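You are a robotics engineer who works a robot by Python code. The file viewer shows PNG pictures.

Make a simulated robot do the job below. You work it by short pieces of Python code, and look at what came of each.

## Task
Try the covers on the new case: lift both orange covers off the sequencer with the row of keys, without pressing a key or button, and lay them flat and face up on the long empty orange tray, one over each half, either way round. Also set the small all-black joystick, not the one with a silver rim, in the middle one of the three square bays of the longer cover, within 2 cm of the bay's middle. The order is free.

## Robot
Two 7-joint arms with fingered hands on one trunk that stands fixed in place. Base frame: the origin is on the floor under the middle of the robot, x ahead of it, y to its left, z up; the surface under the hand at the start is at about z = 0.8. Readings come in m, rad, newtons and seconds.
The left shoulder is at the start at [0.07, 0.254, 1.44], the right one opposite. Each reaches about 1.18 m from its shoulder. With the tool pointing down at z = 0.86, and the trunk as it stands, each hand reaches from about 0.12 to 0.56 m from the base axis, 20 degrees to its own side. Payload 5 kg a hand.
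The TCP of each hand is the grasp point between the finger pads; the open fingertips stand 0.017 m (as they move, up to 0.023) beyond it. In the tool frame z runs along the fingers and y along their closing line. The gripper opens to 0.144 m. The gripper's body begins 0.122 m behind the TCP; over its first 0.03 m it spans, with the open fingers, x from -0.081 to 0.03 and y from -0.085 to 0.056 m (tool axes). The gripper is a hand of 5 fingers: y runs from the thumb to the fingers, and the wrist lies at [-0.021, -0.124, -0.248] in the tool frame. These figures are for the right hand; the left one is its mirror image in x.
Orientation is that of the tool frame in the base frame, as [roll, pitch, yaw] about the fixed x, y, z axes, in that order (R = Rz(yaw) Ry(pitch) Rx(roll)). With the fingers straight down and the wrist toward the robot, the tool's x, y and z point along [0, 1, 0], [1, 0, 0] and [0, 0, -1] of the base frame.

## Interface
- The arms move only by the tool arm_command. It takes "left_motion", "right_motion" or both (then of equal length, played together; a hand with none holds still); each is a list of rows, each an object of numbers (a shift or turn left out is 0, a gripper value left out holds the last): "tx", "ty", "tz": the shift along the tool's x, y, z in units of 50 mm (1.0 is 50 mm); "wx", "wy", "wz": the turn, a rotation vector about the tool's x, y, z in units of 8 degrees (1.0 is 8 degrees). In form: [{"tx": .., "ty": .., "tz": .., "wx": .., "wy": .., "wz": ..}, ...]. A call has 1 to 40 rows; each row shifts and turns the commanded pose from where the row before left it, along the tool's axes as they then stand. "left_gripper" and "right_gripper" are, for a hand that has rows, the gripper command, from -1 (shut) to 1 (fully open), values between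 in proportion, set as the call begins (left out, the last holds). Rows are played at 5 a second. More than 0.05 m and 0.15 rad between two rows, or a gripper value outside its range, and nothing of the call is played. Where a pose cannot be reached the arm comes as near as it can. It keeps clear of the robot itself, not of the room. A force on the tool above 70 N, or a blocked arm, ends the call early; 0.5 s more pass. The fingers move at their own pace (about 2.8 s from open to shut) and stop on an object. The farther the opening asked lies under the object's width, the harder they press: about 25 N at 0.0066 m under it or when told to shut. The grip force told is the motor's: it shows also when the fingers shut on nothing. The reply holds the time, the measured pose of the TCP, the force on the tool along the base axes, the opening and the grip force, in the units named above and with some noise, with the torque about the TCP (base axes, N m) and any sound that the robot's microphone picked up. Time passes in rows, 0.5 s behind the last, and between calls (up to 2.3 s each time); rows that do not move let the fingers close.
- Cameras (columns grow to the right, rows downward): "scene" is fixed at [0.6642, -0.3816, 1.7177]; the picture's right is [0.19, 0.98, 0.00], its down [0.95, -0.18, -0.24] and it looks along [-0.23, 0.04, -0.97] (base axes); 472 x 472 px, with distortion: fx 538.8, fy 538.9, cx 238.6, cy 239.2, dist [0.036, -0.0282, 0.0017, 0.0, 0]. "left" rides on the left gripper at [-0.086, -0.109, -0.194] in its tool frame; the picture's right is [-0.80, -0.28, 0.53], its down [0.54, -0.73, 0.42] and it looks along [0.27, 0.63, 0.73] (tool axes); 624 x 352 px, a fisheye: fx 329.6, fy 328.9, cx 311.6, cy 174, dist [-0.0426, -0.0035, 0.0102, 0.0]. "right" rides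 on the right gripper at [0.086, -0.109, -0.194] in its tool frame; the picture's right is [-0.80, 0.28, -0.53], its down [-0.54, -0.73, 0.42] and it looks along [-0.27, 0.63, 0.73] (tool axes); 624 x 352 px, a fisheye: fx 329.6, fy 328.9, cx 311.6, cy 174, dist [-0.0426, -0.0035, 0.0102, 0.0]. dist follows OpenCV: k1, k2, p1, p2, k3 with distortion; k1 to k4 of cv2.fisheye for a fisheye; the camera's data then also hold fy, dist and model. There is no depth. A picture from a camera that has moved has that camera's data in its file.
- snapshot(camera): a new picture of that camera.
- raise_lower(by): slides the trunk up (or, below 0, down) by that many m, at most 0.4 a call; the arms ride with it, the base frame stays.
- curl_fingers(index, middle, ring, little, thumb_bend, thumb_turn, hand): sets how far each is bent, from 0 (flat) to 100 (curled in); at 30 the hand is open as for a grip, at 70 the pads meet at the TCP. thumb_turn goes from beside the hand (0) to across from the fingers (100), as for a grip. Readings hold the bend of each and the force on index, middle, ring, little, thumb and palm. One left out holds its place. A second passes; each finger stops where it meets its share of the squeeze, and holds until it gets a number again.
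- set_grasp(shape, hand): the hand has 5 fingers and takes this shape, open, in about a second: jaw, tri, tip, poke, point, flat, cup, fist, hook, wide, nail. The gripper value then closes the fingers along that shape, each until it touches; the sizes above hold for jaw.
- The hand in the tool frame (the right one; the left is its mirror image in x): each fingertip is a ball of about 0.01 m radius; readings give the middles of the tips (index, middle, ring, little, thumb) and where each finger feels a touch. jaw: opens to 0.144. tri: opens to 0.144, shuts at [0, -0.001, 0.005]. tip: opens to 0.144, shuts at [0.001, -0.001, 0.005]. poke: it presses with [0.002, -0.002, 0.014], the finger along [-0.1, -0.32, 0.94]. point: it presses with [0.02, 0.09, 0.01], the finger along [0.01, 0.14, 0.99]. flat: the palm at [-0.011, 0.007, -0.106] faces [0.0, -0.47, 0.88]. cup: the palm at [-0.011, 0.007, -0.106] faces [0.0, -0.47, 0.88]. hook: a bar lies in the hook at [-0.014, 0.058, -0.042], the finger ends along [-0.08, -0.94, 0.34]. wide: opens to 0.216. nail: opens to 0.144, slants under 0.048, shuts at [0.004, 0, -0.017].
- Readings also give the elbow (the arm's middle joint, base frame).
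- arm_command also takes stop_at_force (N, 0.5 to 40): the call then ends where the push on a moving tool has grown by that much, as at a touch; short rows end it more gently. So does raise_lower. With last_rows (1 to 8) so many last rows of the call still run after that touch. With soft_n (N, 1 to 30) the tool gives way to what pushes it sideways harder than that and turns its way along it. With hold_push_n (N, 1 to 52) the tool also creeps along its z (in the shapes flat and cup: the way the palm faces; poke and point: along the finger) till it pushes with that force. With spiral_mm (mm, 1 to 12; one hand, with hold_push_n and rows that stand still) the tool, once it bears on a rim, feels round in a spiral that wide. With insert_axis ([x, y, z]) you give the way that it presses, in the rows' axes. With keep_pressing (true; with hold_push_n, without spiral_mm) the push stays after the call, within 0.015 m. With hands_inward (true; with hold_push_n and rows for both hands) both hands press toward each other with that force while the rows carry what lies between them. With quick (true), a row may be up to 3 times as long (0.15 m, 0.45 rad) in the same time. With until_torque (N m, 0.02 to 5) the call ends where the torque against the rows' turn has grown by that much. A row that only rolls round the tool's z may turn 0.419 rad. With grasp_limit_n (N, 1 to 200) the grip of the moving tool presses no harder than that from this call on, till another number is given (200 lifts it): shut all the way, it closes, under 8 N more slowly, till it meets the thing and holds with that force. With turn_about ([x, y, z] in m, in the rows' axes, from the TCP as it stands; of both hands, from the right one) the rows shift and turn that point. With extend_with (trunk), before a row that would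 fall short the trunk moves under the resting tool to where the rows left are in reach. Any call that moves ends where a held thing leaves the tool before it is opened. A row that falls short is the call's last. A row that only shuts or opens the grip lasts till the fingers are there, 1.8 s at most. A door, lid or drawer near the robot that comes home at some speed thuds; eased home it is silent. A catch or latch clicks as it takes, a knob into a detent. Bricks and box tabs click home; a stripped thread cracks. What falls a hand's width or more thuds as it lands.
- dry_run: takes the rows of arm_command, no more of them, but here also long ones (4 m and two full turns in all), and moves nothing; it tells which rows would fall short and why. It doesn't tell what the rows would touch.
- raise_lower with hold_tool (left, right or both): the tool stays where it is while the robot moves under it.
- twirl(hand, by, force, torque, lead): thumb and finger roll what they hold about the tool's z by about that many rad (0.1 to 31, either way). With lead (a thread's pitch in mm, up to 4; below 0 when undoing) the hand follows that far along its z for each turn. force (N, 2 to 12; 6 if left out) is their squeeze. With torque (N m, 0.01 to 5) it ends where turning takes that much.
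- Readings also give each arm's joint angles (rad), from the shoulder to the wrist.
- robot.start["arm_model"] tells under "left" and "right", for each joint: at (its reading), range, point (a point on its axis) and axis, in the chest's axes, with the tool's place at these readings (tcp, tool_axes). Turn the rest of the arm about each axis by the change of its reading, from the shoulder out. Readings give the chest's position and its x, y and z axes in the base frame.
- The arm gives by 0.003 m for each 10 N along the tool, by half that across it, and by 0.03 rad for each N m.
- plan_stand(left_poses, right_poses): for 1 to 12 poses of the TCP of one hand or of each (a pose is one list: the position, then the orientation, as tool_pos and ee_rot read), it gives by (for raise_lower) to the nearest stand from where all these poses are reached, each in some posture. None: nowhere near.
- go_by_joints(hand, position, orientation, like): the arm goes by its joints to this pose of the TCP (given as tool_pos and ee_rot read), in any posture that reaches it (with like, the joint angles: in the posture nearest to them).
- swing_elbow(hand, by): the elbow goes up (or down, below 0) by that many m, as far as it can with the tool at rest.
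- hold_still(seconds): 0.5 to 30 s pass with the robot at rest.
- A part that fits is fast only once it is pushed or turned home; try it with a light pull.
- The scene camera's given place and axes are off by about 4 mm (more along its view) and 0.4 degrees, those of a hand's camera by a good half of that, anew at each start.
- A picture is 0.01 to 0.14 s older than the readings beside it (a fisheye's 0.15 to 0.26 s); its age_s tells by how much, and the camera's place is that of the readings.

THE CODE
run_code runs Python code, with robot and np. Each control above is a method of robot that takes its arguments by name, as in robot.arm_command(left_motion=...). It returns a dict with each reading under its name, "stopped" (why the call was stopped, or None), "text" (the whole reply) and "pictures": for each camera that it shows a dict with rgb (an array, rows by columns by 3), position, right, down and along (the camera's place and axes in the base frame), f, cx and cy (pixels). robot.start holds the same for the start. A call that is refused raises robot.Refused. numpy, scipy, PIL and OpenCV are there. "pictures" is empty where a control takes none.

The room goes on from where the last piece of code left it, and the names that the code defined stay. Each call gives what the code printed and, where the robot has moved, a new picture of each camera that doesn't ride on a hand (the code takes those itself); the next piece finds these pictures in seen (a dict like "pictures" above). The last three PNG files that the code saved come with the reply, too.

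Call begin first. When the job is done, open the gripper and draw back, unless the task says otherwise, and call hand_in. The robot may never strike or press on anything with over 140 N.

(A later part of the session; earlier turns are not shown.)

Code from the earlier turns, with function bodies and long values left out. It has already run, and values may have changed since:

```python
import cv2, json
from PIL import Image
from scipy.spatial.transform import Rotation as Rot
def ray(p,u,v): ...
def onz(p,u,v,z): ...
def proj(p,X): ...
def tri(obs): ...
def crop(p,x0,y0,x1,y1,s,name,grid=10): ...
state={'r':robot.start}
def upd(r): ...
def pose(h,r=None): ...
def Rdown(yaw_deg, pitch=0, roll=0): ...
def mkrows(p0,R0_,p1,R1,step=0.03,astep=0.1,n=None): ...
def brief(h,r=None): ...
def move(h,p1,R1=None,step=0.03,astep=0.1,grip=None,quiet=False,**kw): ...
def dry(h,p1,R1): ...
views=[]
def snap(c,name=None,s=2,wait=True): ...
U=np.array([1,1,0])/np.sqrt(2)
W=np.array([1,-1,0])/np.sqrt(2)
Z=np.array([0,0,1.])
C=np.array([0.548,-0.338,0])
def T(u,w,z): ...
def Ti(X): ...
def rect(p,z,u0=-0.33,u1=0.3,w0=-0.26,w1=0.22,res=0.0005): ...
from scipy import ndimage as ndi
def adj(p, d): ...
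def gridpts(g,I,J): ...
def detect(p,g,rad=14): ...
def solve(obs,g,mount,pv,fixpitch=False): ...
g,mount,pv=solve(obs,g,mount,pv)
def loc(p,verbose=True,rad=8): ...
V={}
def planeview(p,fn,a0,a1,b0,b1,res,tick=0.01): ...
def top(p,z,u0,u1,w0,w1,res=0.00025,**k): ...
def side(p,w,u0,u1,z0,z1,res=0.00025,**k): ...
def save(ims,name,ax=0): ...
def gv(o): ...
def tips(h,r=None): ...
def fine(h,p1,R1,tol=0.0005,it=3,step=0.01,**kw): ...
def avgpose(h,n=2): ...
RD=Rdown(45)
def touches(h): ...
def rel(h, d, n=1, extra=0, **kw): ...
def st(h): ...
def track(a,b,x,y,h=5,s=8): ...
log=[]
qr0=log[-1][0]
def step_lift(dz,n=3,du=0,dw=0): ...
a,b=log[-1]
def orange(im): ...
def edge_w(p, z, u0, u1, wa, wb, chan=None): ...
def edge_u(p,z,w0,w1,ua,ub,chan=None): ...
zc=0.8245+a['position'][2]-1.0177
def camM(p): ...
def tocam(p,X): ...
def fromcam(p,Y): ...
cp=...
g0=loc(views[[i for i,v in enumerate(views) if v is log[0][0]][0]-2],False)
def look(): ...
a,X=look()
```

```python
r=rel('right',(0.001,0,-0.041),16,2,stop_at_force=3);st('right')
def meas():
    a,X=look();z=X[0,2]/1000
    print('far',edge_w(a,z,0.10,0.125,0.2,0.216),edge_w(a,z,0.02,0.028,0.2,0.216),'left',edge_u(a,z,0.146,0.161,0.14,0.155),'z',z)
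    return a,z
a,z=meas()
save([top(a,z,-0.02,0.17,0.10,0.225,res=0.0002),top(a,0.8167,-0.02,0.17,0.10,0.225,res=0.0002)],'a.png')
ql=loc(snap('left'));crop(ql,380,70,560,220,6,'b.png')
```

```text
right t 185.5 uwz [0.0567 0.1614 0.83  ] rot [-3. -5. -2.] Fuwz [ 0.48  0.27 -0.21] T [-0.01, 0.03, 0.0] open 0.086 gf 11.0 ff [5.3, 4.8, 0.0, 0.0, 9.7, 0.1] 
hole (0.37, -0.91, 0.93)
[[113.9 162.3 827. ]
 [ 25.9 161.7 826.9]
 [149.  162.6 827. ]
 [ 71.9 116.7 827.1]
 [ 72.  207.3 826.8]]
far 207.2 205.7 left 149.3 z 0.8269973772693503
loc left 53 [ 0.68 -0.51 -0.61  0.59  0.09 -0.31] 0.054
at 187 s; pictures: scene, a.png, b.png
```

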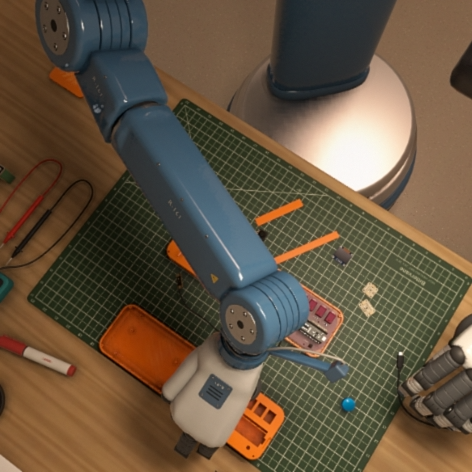

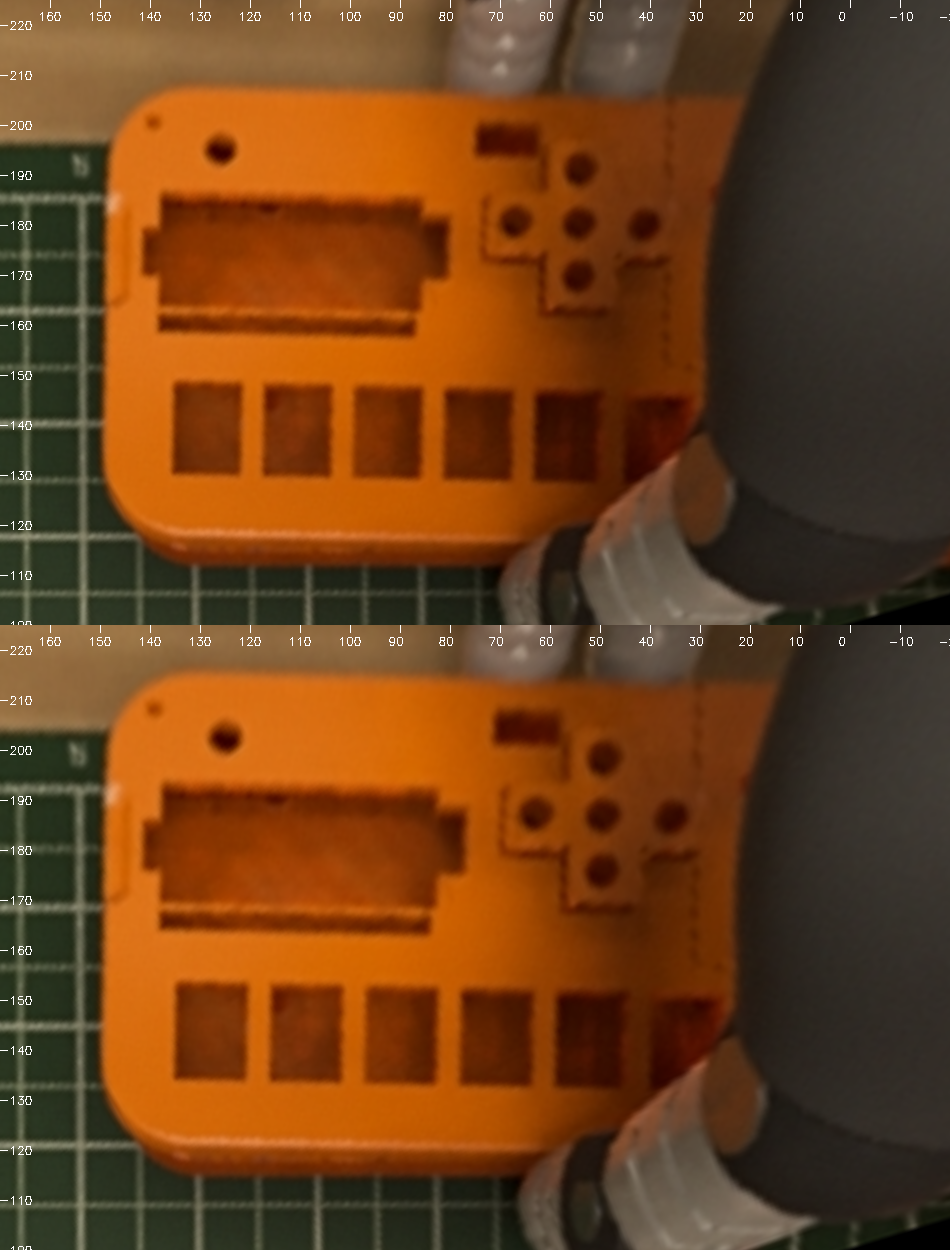

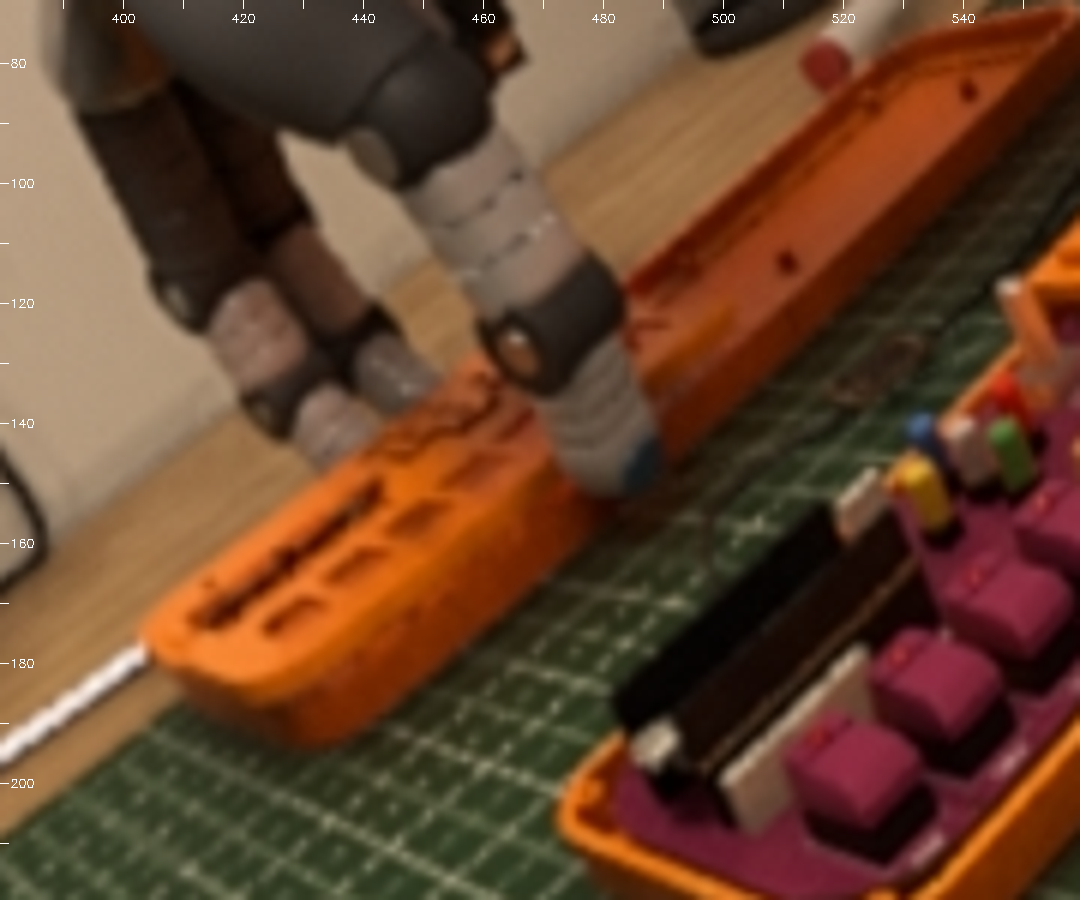

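```python
def rel6(h,d,rot,n=1,extra=0,**kw):
    # d: shift (u,w,z); rot: rotation in degrees about (U, W, Z) axes
    p,R=pose(h);dR=Rot.from_rotvec(np.radians(rot[0]*U+rot[1]*W+rot[2]*Z)).as_matrix()
    rows=mkrows(p,R,p+d[0]*U+d[1]*W+d[2]*Z,dR@R,n=n)+[{}]*extra
    return upd(robot.arm_command(**{h+'_motion':rows},**kw))
rel6('right',(-0.0003,0.002,0.001),(0,0,0.8),4,2,stop_at_force=3);st('right')
a,z=meas()
ql=loc(snap('left'))
save([top(a,z,-0.02,0.17,0.10,0.225,res=0.0002),side(ql,0.118,-0.02,0.17,0.795,0.845,0.0002,tick=0.005)],'a.png')
```

```text
right t 187.9 uwz [0.0561 0.1637 0.83  ] rot [ -3.  -7. -10.] Fuwz [-0.17 -0.03 -0.13] T [0.0, 0.01, -0.01] open 0.0853 gf 11.4 ff [4.9, 5.5, 0.0, 0.0, 10.2, 0.0] 
hole (-1.02, 0.87, 0.98)
[[113.5 163.6 827.6]
 [ 25.5 163.8 827.5]
 [148.6 163.6 827.6]
 [ 71.1 118.3 827.7]
 [ 71.9 208.9 827.4]]
far 207.2 209.1 left 148.6 z 0.8275976695613789
loc left 53 [ 0.69 -0.48 -0.62  0.63  0.11 -0.34] 0.057
at 189 s; pictures: scene, a.png
```

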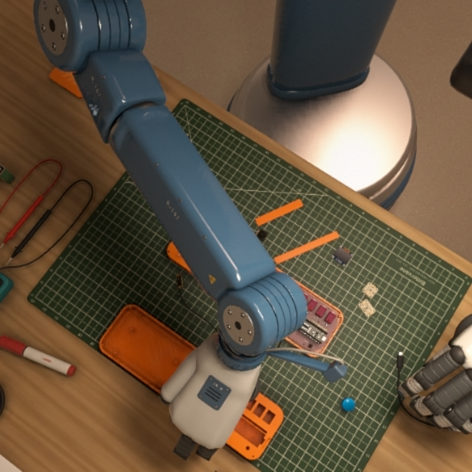

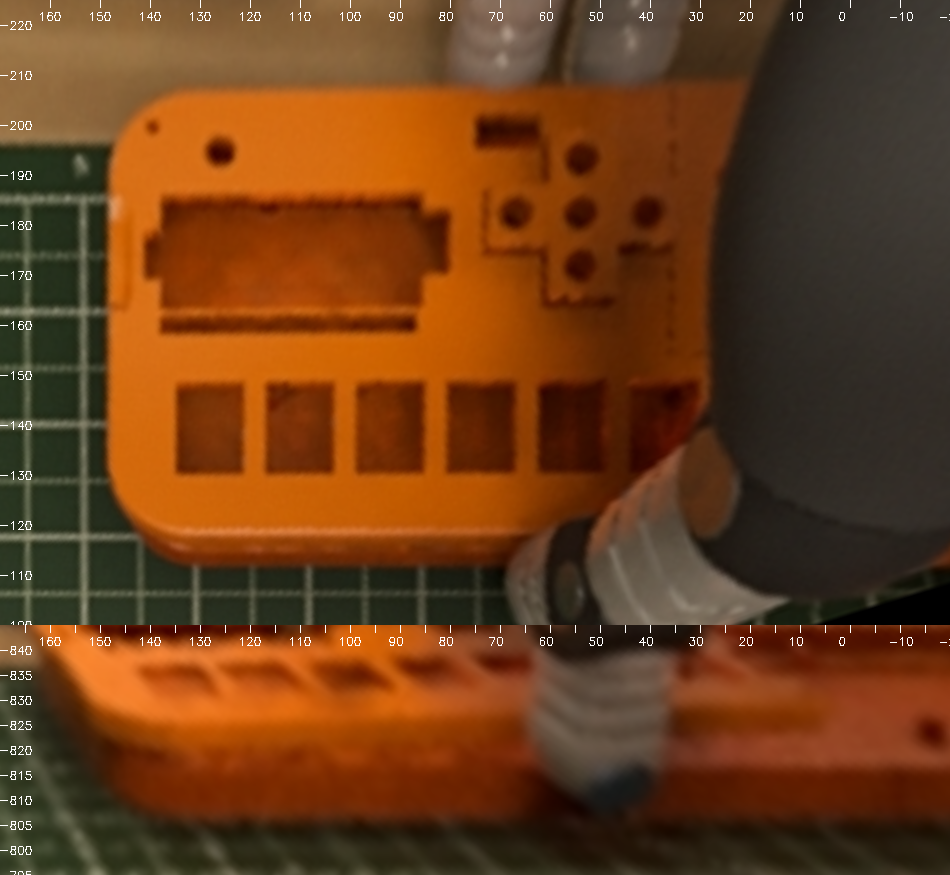

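```python
r=rel('right',(0,0,-0.004),10,1,stop_at_force=2);st('right')
upd(robot.hold_still(seconds=1.5));st('right');touches('right')
a,z=meas()
z=0.823
print('far',edge_w(a,z,0.10,0.125,0.2,0.216),edge_w(a,z,0.02,0.028,0.2,0.216),'left',edge_u(a,z,0.146,0.161,0.14,0.155),'z',z)
ql=loc(snap('left'))
save([top(a,z,-0.02,0.17,0.10,0.225,res=0.0002),side(ql,0.118,-0.02,0.17,0.795,0.845,0.0002,tick=0.005)],'a.png')
crop(ql,380,70,560,220,6,'b.png')
```

```text
right t 191.5 uwz [0.056  0.1648 0.8275] rot [ -4.  -5. -10.] Fuwz [ 0.85 -0.57 -1.1 ] T [0.04, 0.02, -0.03] open 0.0853 gf 10.7 ff [5.0, 5.3, 0.0, 0.0, 10.2, 0.1] 
right t 193.0 uwz [0.0559 0.1648 0.8276] rot [ -4.  -5. -10.] Fuwz [-0.11  0.01 -0.03] T [0.02, 0.0, 0.0] open 0.0853 gf 11.0 ff [5.0, 5.4, 0.1, 0.1, 10.2, 0.1] 
touch [[0.0114, 0.0449, 0.0061], [-0.0118, 0.0439, 0.005], None, None, [-0.0006, -0.0467, 0.0049]]
0 [0.0677 0.2096 0.8216]
1 [0.0445 0.2089 0.8228]
4 [0.0549 0.1182 0.8225]
hole (-0.0, -0.16, 0.97)
[[112.9 164.4 823.8]
 [ 24.9 164.6 823.6]
 [148.  164.4 823.8]
 [ 70.5 119.2 823.9]
 [ 71.3 209.8 823.5]]
far 208.9 209.1 left 148.1 z 0.8237576736296154
far 209.5 209.7 left 148.1 z 0.823
loc left 53 [ 0.68 -0.51 -0.63  0.6   0.08 -0.35] 0.055
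at 194 s; pictures: scene, a.png, b.png
```

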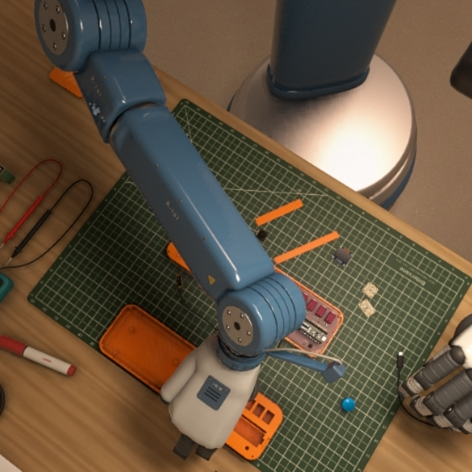

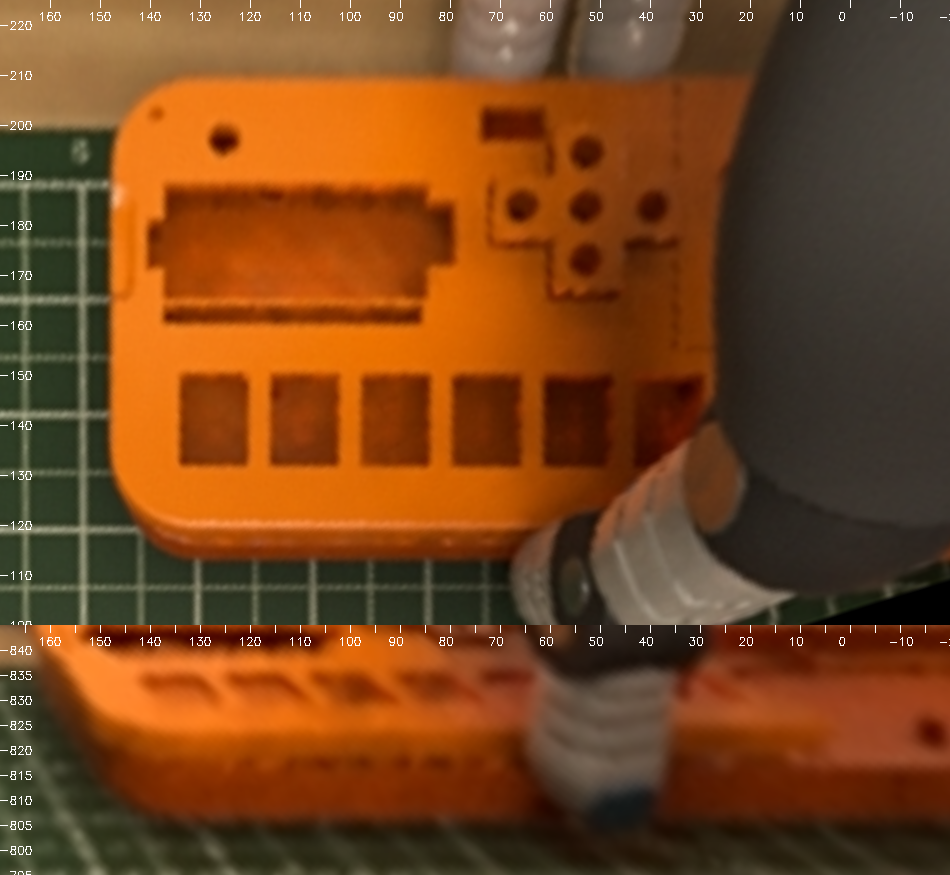

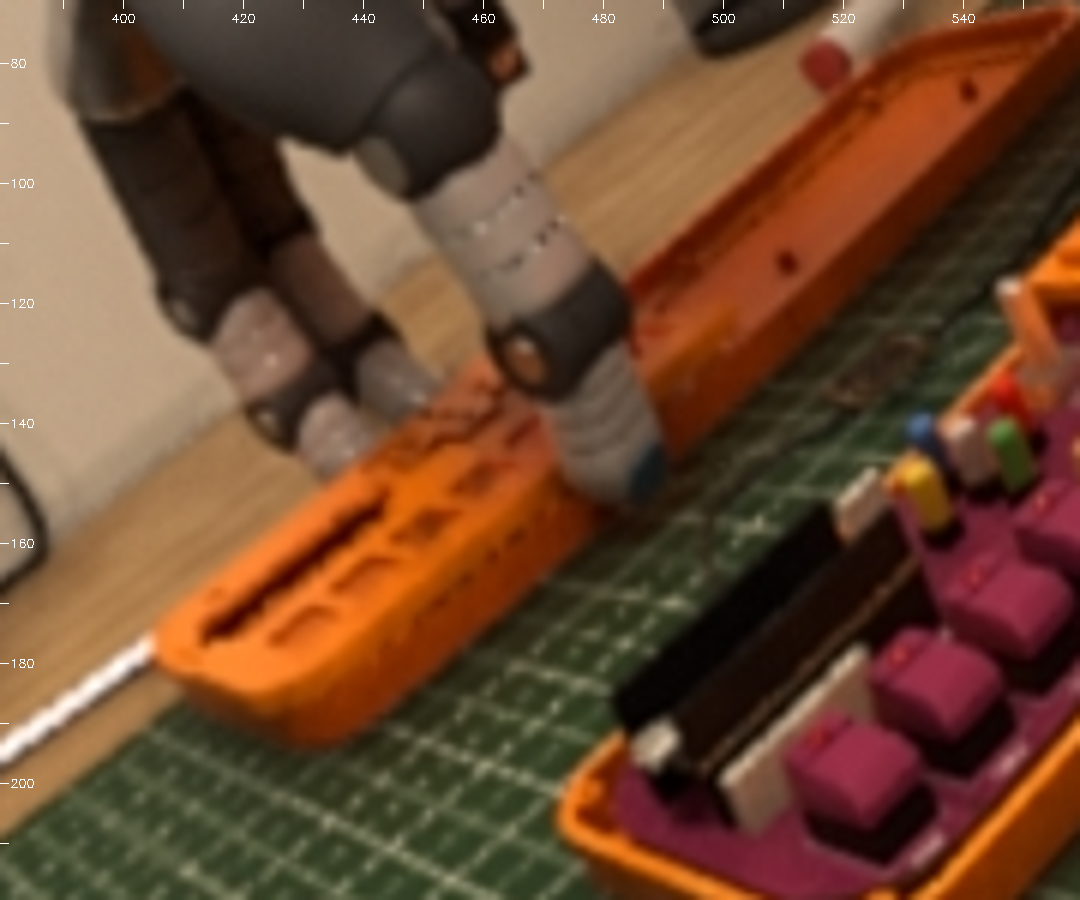

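```python
r=rel('right',(0,-0.0003,-0.0007),3,1,stop_at_force=1.5);st('right')
upd(robot.hold_still(seconds=1.0));st('right')
upd(robot.arm_command(right_motion=[{}]*4,right_gripper=-1,grasp_limit_n=3));st('right')
upd(robot.arm_command(right_motion=[{}]*6,right_gripper=gv(0.108)));st('right')
rel('right',(0,0,0.05),12,0);st('right')
move('right',T(-0.07,0.12,0.90),RD,step=0.015)
a=loc(snap('right','b.png'));ql=loc(snap('left'))
z=0.8235
print('far',edge_w(a,z,0.10,0.125,0.2,0.216),edge_w(a,z,0.02,0.028,0.2,0.216),'left',edge_u(a,z,0.146,0.161,0.14,0.155),'z',z)
save([top(a,z,-0.06,0.17,0.10,0.225,res=0.0002),side(ql,0.118,-0.06,0.17,0.795,0.845,0.0002,tick=0.005)],'a.png')
```

```text
right t 195.1 uwz [0.0556 0.1632 0.8266] rot [-3. -6. -9.] Fuwz [-0.78 -0.07  0.7 ] T [-0.01, -0.02, 0.0] open 0.0857 gf 10.6 ff [4.9, 5.4, 0.0, 0.1, 10.1, 0.1] 
right t 196.1 uwz [0.0555 0.1633 0.8265] rot [ -2.  -6. -11.] Fuwz [-0.02  0.22 -0.05] T [-0.01, 0.0, 0.0] open 0.0857 gf 11.3 ff [5.0, 5.5, 0.0, 0.0, 10.1, 0.0] 
right t 197.3 uwz [0.0555 0.1633 0.8265] rot [ -1.  -5. -10.] Fuwz [-0.08  0.12 -0.36] T [-0.04, 0.04, 0.03] open 0.0869 gf 3.7 ff [1.9, 2.3, 0.0, 0.0, 4.0, 0.0] 
right t 199.6 uwz [0.0555 0.1633 0.8266] rot [ -2.  -5. -10.] Fuwz [-0.1   0.11 -0.08] T [0.02, -0.03, 0.0] open 0.1089 gf 0.0 ff [0.0, 0.0, 0.0, 0.1, 0.1, 0.0] 
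right t 202.3 uwz [0.0553 0.165  0.8768] rot [ -2.  -6. -10.] Fuwz [-0.64 -0.64  1.  ] T [-0.03, -0.01, 0.03] open 0.1089 gf 0.2 ff [0.0, 0.0, 0.0, 0.0, 0.0, 0.0] 
right t 204.8 pos [0.583, -0.4723, 0.9002] rot [179.9  -0.2  45.1] F [0.0, 0.2, 0.1] T [0.05, 0.02, -0.01] open 0.1089 gf 0.0 ff [0.0, 0.0, 0.0, 0.0, 0.0, 0.0] stop None
loc right 42 [-0.68 -0.38 -0.63 -0.29 -0.74  0.47] 0.045
loc left 54 [ 0.65 -0.43 -0.64  0.68  0.07 -0.4 ] 0.053
far 207.2 207.5 left 147.6 z 0.8235
at 206 s; pictures: scene, b.png, a.png
```

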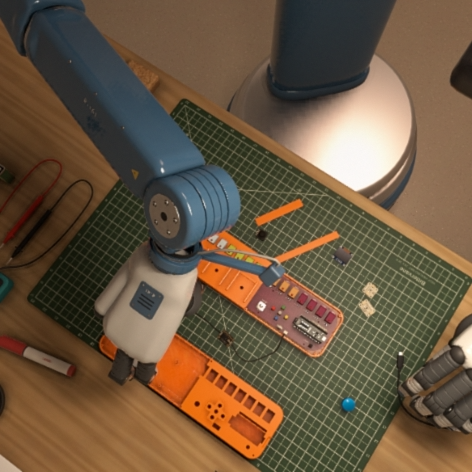

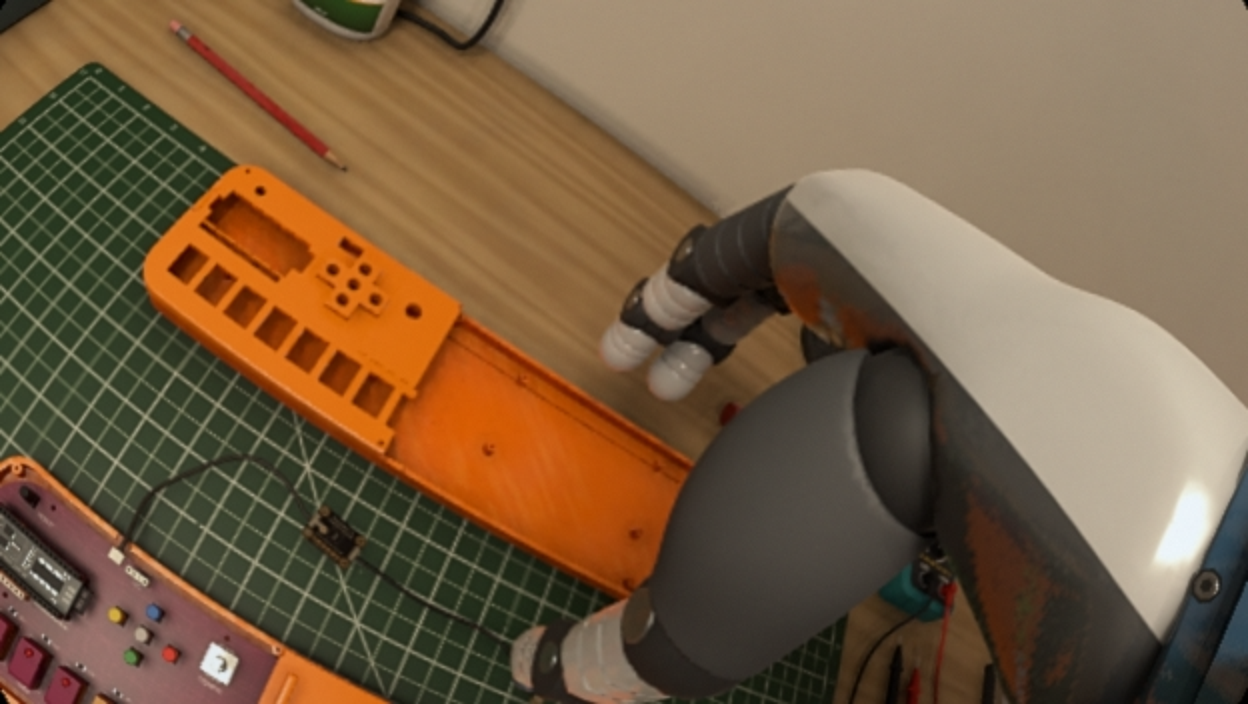

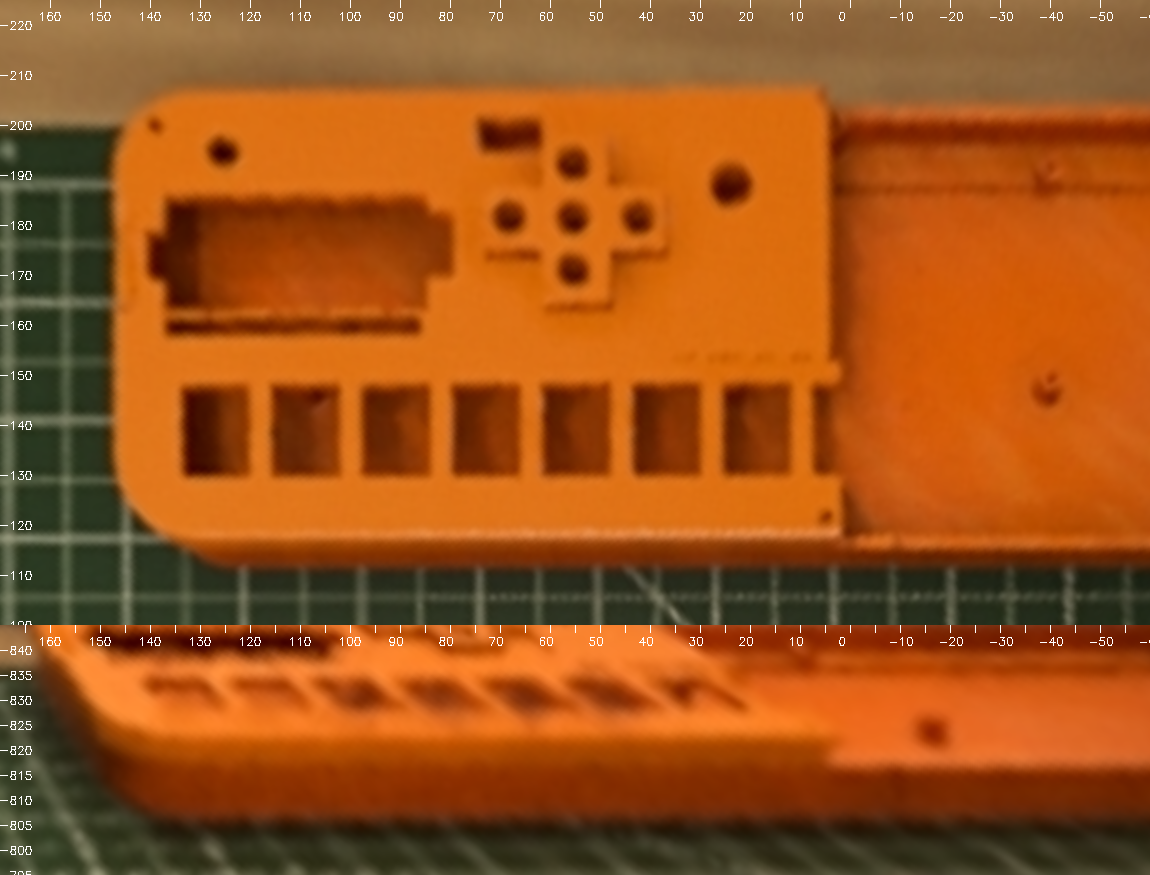

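```python
move('right',T(-0.16,0.0,0.90),Rdown(55),step=0.02)
a=loc(snap('right','b.png'));ql=loc(snap('left'))
z=0.8255
print('far',edge_w(a,z,-0.03,-0.005,0.015,0.03),edge_w(a,z,-0.14,-0.11,0.015,0.03),'near',edge_w(a,0.8245,-0.03,-0.005,-0.074,-0.062,0),edge_w(a,0.8245,-0.1,-0.08,-0.074,-0.062,0))
save([top(a,z,-0.18,0.07,-0.125,0.05,res=0.0002)],'a.png')
crop(ql,520,40,624,160,9,'c.png')
```

```text
right t 207.9 pos [0.4365, -0.4529, 0.9008] rot [179.8  -0.2  55.3] F [0.7, 0.1, 0.6] T [-0.02, 0.01, -0.03] open 0.1089 gf 0.0 ff [0.0, 0.0, 0.0, 0.1, 0.1, 0.0] stop None
loc right 79 [-1.3  -0.15 -0.69 -1.13 -1.2   0.21] 0.052
loc left 57 [ 0.69 -0.26 -0.56  0.45  0.14 -0.42] 0.052
far 22.3 21.5 near -67.6 -68.3
at 209 s; pictures: scene, b.png, a.png, c.png
```

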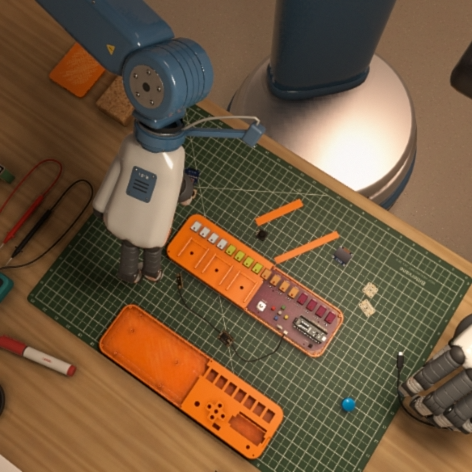

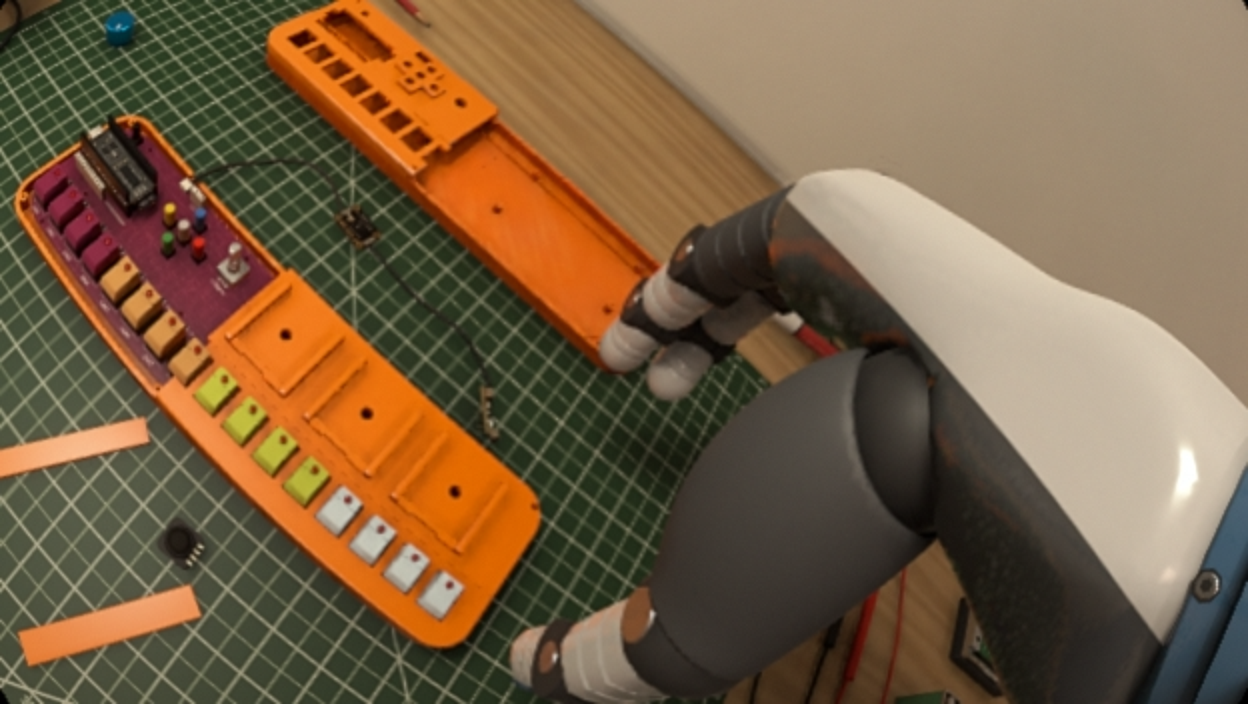

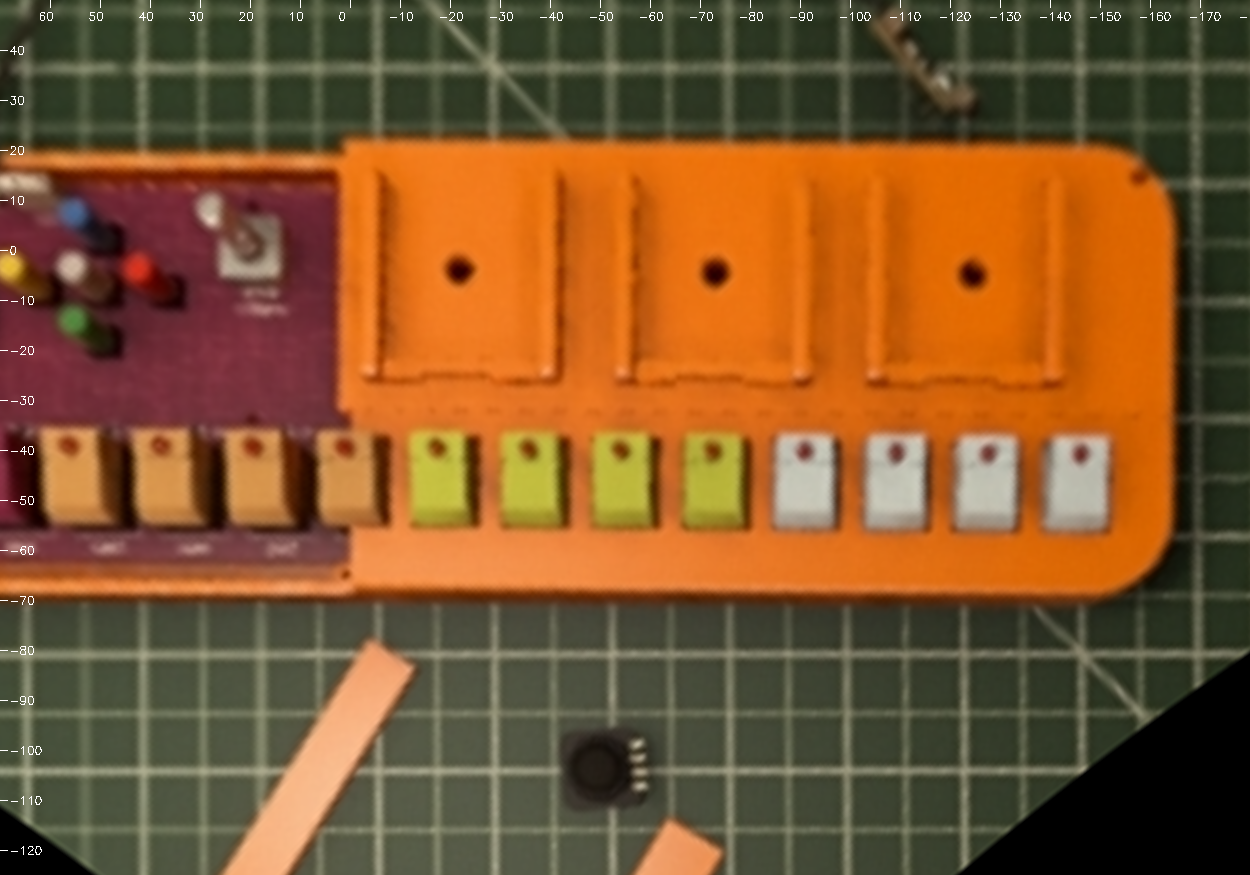

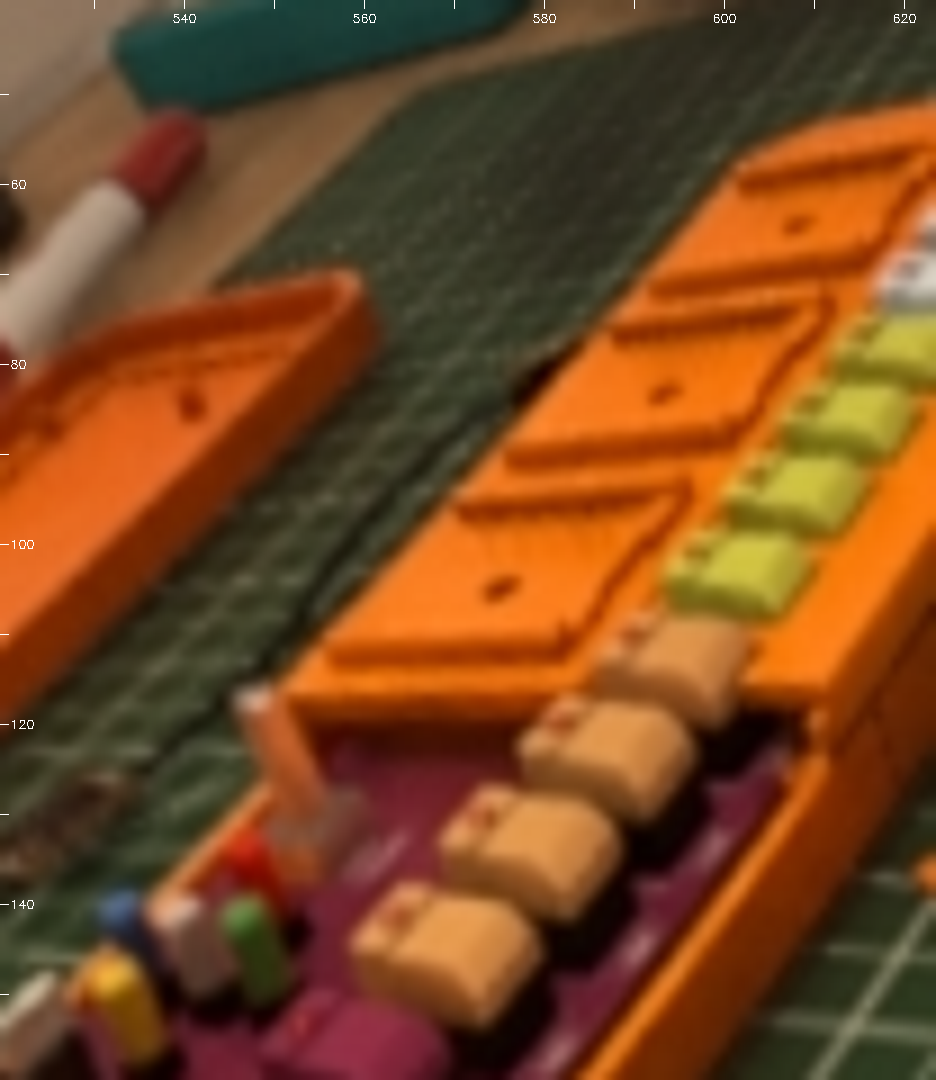

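```python
move('left',T(0.275,-0.02,0.91),Rdown(30,42),step=0.01)
move('left',T(0.18,-0.05,0.91),Rdown(30,42),step=0.015)
RG=Rdown(44.6)
move('right',T(-0.080,-0.0232,0.89),RG,step=0.015,astep=0.05)
move('right',T(-0.080,-0.0232,0.85),RG,step=0.008)
move('right',T(-0.080,-0.0232,0.835),RG,step=0.003,stop_at_force=3)
# TCP in the calibrated camera's frame, averaged over all right views so far
Ys=[];Ms=[]
for v in views:
    if v['cam']=='right':
        q=adj(v,mount['right']);Ys.append(tocam(q,v['tp']));Ms.append(camM(q).T@v['tR'])
Yt=np.mean(Ys,0);Mt=Rot.from_matrix(np.array(Ms)).mean().as_matrix();print(Yt,np.std(Ys,0))
def vpose(a=None):
    a=a or loc(snap('right'),False)
    return fromcam(a,Yt),camM(a)@Mt,a
def vshow():
    p,R,a=vpose();print('seen TCP',Ti(p),'rot uwz deg',np.round(np.degrees(Rot.from_matrix(R@RD.T).as_rotvec()@np.stack([U,W,Z],1)),2));return p,R,a
st('right');p,R,a=vshow()
```

```text
left t 209.7 pos [0.7271, -0.1316, 0.9098] rot [137.9   0.   29.7] F [0.0, -0.5, -0.1] T [-0.03, 0.01, -0.01] open 0.0136 gf 0.1 ff [0.1, 0.0, 0.0, 0.0, 0.0, 0.1] stop None
left t 211.5 pos [0.6406, -0.1735, 0.9102] rot [138.2   0.   30.3] F [-0.3, -0.2, -1.2] T [0.0, -0.03, 0.01] open 0.0136 gf 0.0 ff [0.0, 0.1, 0.1, 0.1, 0.1, 0.1] stop None
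right t 213.1 pos [0.4748, -0.3746, 0.8902] rot [-180.     0.2   44.5] F [-0.5, 0.6, 0.1] T [0.01, 0.02, -0.02] open 0.1089 gf 0.1 ff [0.0, 0.0, 0.0, 0.0, 0.1, 0.0] stop None
right t 214.7 pos [0.4752, -0.3797, 0.8495] rot [-180.     0.2   44.6] F [-0.1, -0.7, 0.7] T [-0.03, -0.02, 0.02] open 0.1089 gf 0.0 ff [0.1, 0.1, 0.0, 0.1, 0.0, 0.0] stop None
right t 216.1 pos [0.4735, -0.3774, 0.8351] rot [179.9  -0.6  44.6] F [-0.3, 0.2, 0.3] T [-0.02, -0.01, 0.01] open 0.1089 gf 0.1 ff [0.0, 0.1, 0.0, 0.0, 0.0, 0.0] stop None
[-0.0047  0.0507  0.2288] [0.0008 0.0009 0.0009]
right t 216.1 uwz [-0.0805 -0.0248  0.8351] rot [-2. 11.  6.] Fuwz [-0.07 -0.35  0.3 ] T [-0.02, -0.01, 0.01] open 0.1089 gf 0.1 ff [0.0, 0.1, 0.0, 0.0, 0.0, 0.0] 
seen TCP [-0.0807 -0.025   0.8348] rot uwz deg [-0.01  0.54 -0.39]
at 217 s; pictures: scene
```

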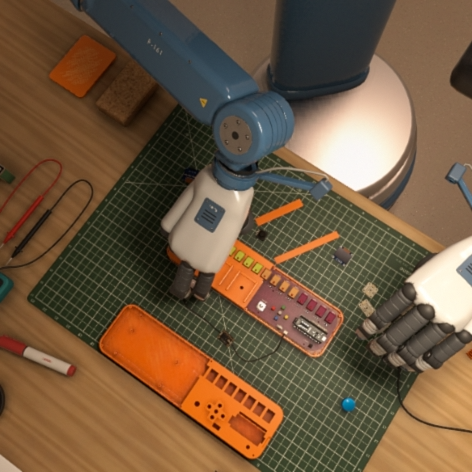

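```python
pg,Rg,_=vpose(g0);print('earlier grasp',Ti(pg),np.degrees(Rot.from_matrix(Rg@RD.T).as_rotvec()@np.stack([U,W,Z],1)))
tg=np.array([-0.080,-0.0228,pg[2]])
d=tg-Ti(p);rel6('right',d,(0,-0.4,0),6,2,stop_at_force=3);st('right')
p,R,a=vshow()
d=tg-Ti(p)
if np.abs(d).max()>0.0005:
    rel('right',d,2,2,stop_at_force=3);p,R,a=vshow()
upd(robot.hold_still(seconds=1));st('right')
r=upd(robot.arm_command(right_motion=[{}]*10,right_gripper=-1,grasp_limit_n=5));st('right')
upd(robot.hold_still(seconds=1));st('right');touches('right')
r=upd(robot.arm_command(right_motion=[{}]*5,right_gripper=-1,grasp_limit_n=11));st('right')
upd(robot.hold_still(seconds=2));st('right');touches('right')
qr0=loc(snap('right','a.png'));ql0=loc(snap('left'));g1=qr0
crop(ql0,440,40,624,240,6,'b.png')
```

```text
earlier grasp [ 0.0546 -0.0222  0.8274] [-0.1852 -0.4019  0.0609]
right t 218.4 uwz [-0.0798 -0.0207  0.8274] rot [-3.  3.  7.] Fuwz [ 0.33  0.21 -0.09] T [0.0, -0.01, 0.02] open 0.1089 gf 0.1 ff [0.1, 0.0, 0.0, 0.0, 0.0, 0.0] 
seen TCP [-0.0803 -0.0217  0.8279] rot uwz deg [-0.21  0.13 -0.37]
seen TCP [-0.0793 -0.0223  0.8269] rot uwz deg [-0.23  0.15 -0.37]
right t 221.4 uwz [-0.0792 -0.0216  0.8269] rot [-3.  3.  7.] Fuwz [ 0.19 -0.11 -0.49] T [-0.01, -0.04, -0.01] open 0.1089 gf 0.1 ff [0.0, 0.1, 0.0, 0.0, 0.1, 0.1] 
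right t 224.6 uwz [-0.0792 -0.0215  0.8268] rot [-3.  3.  7.] Fuwz [0.01 0.15 0.05] T [0.01, 0.0, -0.02] open 0.0867 gf 4.6 ff [2.3, 2.7, 0.0, 0.1, 4.5, 0.0] 
right t 225.6 uwz [-0.0792 -0.0215  0.8268] rot [-3.  3.  7.] Fuwz [ 0.09  0.28 -0.3 ] T [0.03, -0.03, -0.04] open 0.0867 gf 5.4 ff [2.2, 2.6, 0.0, 0.0, 4.5, 0.1] 
touch [[0.0132, 0.0442, 0.0068], [-0.0121, 0.0441, 0.0058], None, None, [-0.0001, -0.0471, 0.0042]]
0 [-0.0663  0.0228  0.8202]
1 [-0.0916  0.0225  0.8211]
4 [-0.0789 -0.0686  0.8225]
right t 226.7 uwz [-0.0792 -0.0214  0.8269] rot [-5.  3.  7.] Fuwz [-0.08  0.61 -0.07] T [-0.05, -0.01, 0.02] open 0.0845 gf 11.1 ff [5.4, 5.6, 0.1, 0.1, 10.2, 0.1] 
right t 228.7 uwz [-0.0792 -0.0215  0.8269] rot [-5.  3.  7.] Fuwz [-0.25  0.85  0.05] T [-0.02, -0.01, 0.0] open 0.0845 gf 11.1 ff [5.3, 5.7, 0.0, 0.0, 10.2, 0.0] 
touch [[0.0127, 0.0442, 0.006], [-0.0118, 0.0439, 0.0065], None, None, [-0.0002, -0.0471, 0.0041]]
0 [-0.0668  0.0228  0.8211]
1 [-0.0913  0.0223  0.8206]
4 [-0.079  -0.0686  0.8226]
loc right 48 [-0.09  0.36 -1.18 -0.36  0.41 -2.1 ] 0.084
loc left 46 [ 0.63 -0.71 -0.68 -0.54  0.32  1.33] 0.07
at 230 s; pictures: scene, a.png, b.png
```

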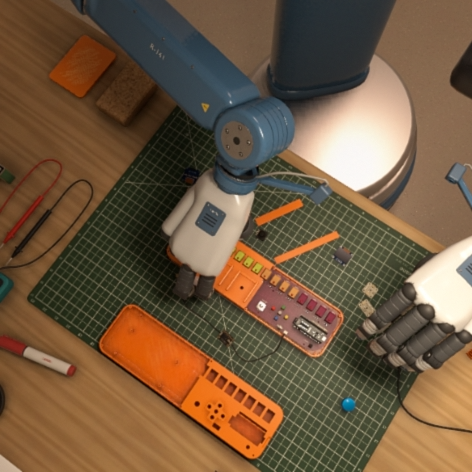

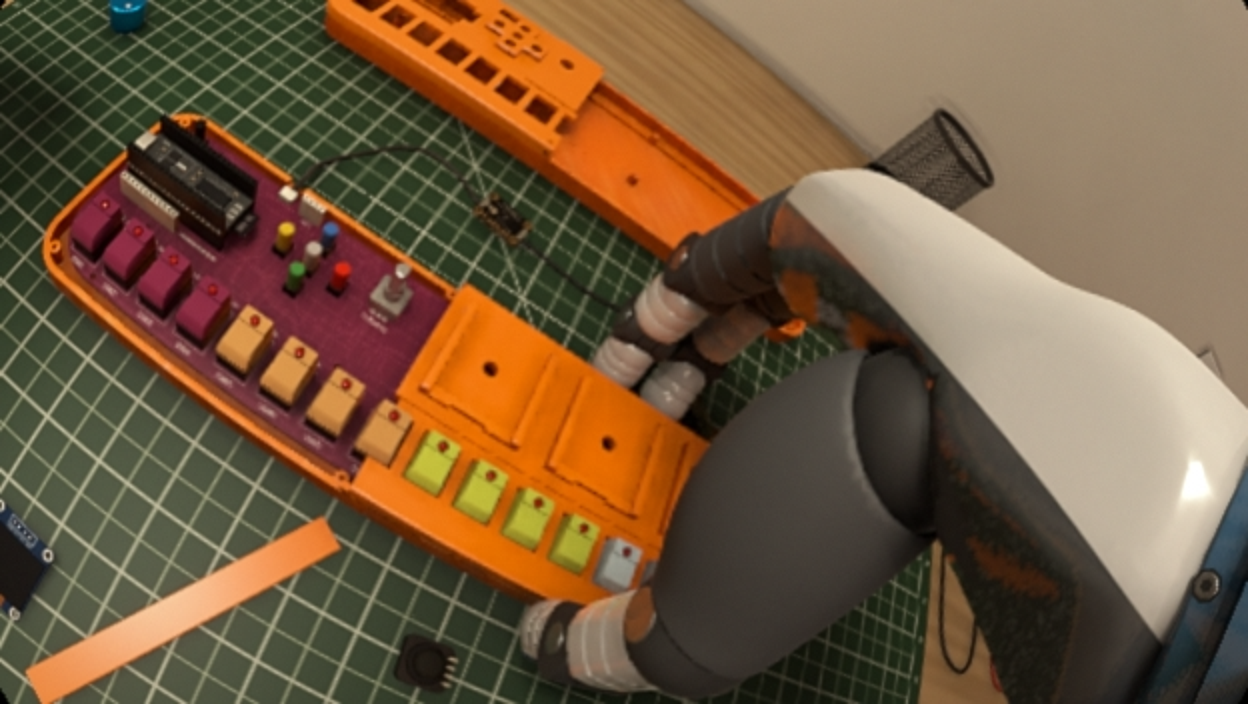

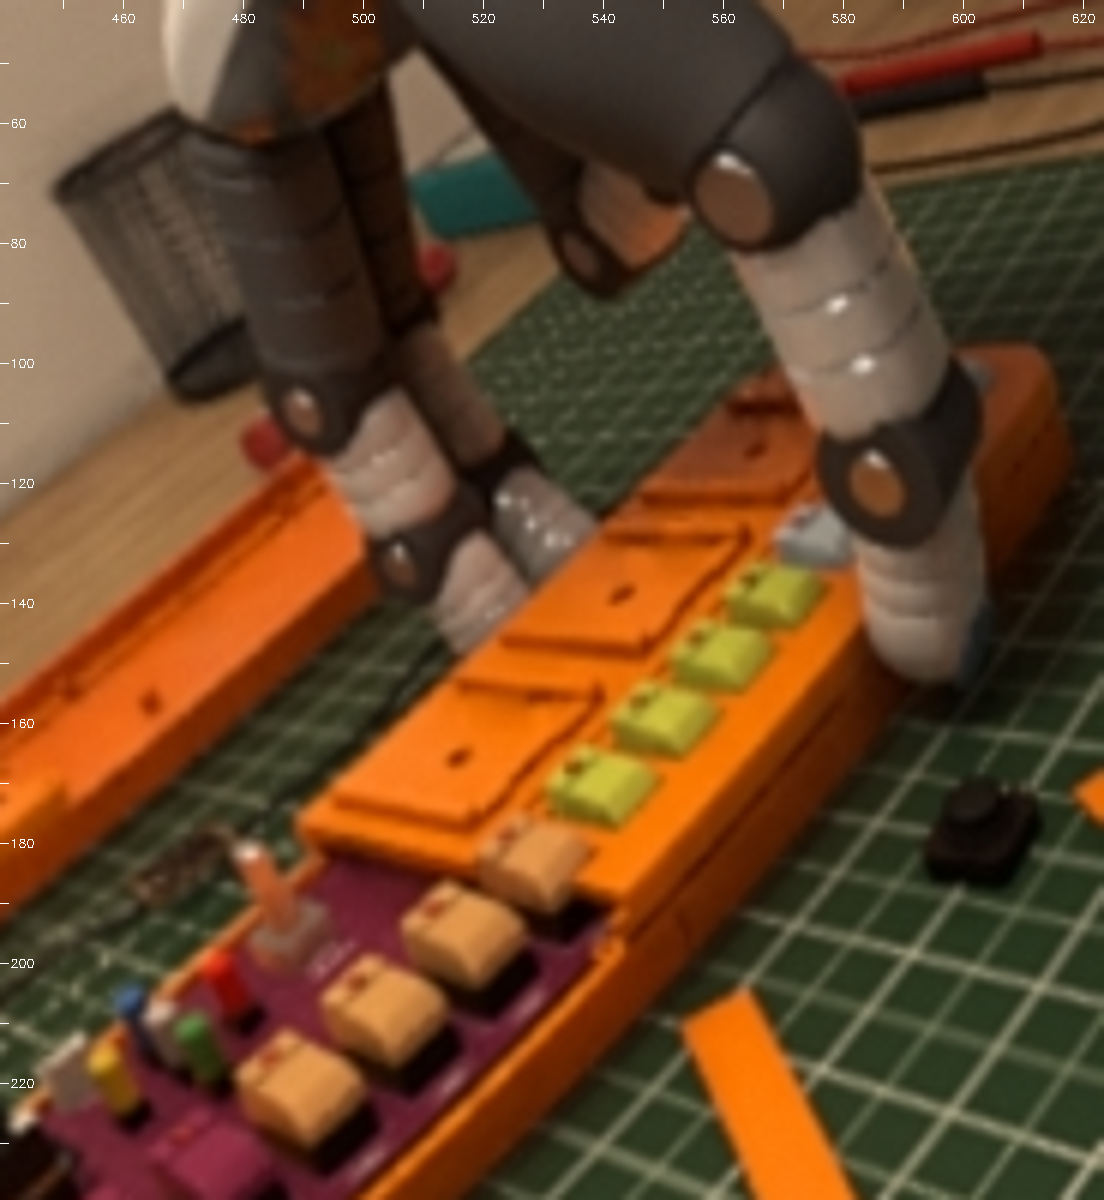

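```python
def step_lift(dz,n=3,du=0,dw=0,tol=1.6):
    r=rel('right',(du,dw,dz),n,1,stop_at_force=3)
    if r['stopped']: st('right');return False
    upd(robot.hold_still(seconds=1.0));st('right')
    a=snap('right',wait=False);b=snap('left',wait=False);log.append((a,b))
    t1=track(qr0,a,245,184,5,5);t3=track(qr0,a,304,222,5,5);t2=track(ql0,b,496,206,5,4);t4=track(ql0,b,530,222,7,4)
    print('    tcp',Ti(vpose(loc(a,False))[0]),'holes',t1,t3,'keys',t2,'base',t4,'touch z',[x and x[2] for x in state['r'].get('right_touch') or []])
    return max(abs(t1[0]),abs(t1[1]),abs(t3[0]),abs(t3[1]))<tol and abs(t2[1])<1.0
for i in range(4):
    if not step_lift(0.0015):break
a,b=log[-1]
crop(a,140,110,380,352,5,'a.png');crop(b,440,40,624,240,6,'b.png')
```

```text
right t 231.7 uwz [-0.0791 -0.0236  0.8289] rot [-3.  3.  7.] Fuwz [0.23 0.52 0.13] T [0.02, 0.0, 0.0] open 0.0844 gf 11.0 ff [5.2, 5.3, 0.0, 0.0, 10.2, 0.0] 
    tcp [-0.0793 -0.023   0.8282] holes (-0.28, 0.16, 0.99) (-0.07, 0.05, 1.0) keys (0.02, 0.08, 1.0) base (0.16, 0.13, 0.99) touch z [0.0056, 0.0066, None, None, 0.0038]
right t 233.7 uwz [-0.0803 -0.0222  0.8303] rot [-3.  3.  7.] Fuwz [-0.14 -0.14 -0.5 ] T [0.01, -0.03, -0.03] open 0.0844 gf 11.0 ff [5.1, 5.1, 0.0, 0.0, 10.4, 0.0] 
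    tcp [-0.0795 -0.0228  0.8293] holes (-0.34, 0.32, 0.97) (-0.14, 0.06, 1.0) keys (0.06, 0.1, 0.99) base (0.23, 0.2, 0.99) touch z [0.005, 0.0063, None, None, 0.0036]
right t 235.7 uwz [-0.0793 -0.0223  0.8316] rot [-3.  3.  7.] Fuwz [-0.16  0.29 -0.55] T [-0.02, -0.01, -0.01] open 0.0844 gf 11.6 ff [5.2, 5.2, 0.0, 0.1, 10.4, 0.0] 
    tcp [-0.0796 -0.0225  0.8315] holes (-0.36, 0.33, 0.97) (-0.16, 0.09, 0.99) keys (0.02, 0.08, 1.0) base (0.19, 0.16, 0.99) touch z [0.0061, 0.0058, None, None, 0.0045]
right t 237.9 uwz [-0.0796 -0.0221  0.8337] rot [-3.  3.  7.] Fuwz [ 0.23 -0.21 -0.66] T [-0.01, 0.02, -0.01] open 0.0844 gf 11.0 ff [5.1, 5.3, 0.0, 0.0, 10.4, 0.1] 
    tcp [-0.0798 -0.0228  0.8328] holes (-0.37, 0.31, 0.97) (-0.19, 0.11, 0.99) keys (0.02, 0.08, 1.0) base (0.19, 0.15, 0.99) touch z [0.0058, 0.0061, None, None, 0.0041]
at 238 s; pictures: scene, a.png, b.png
```

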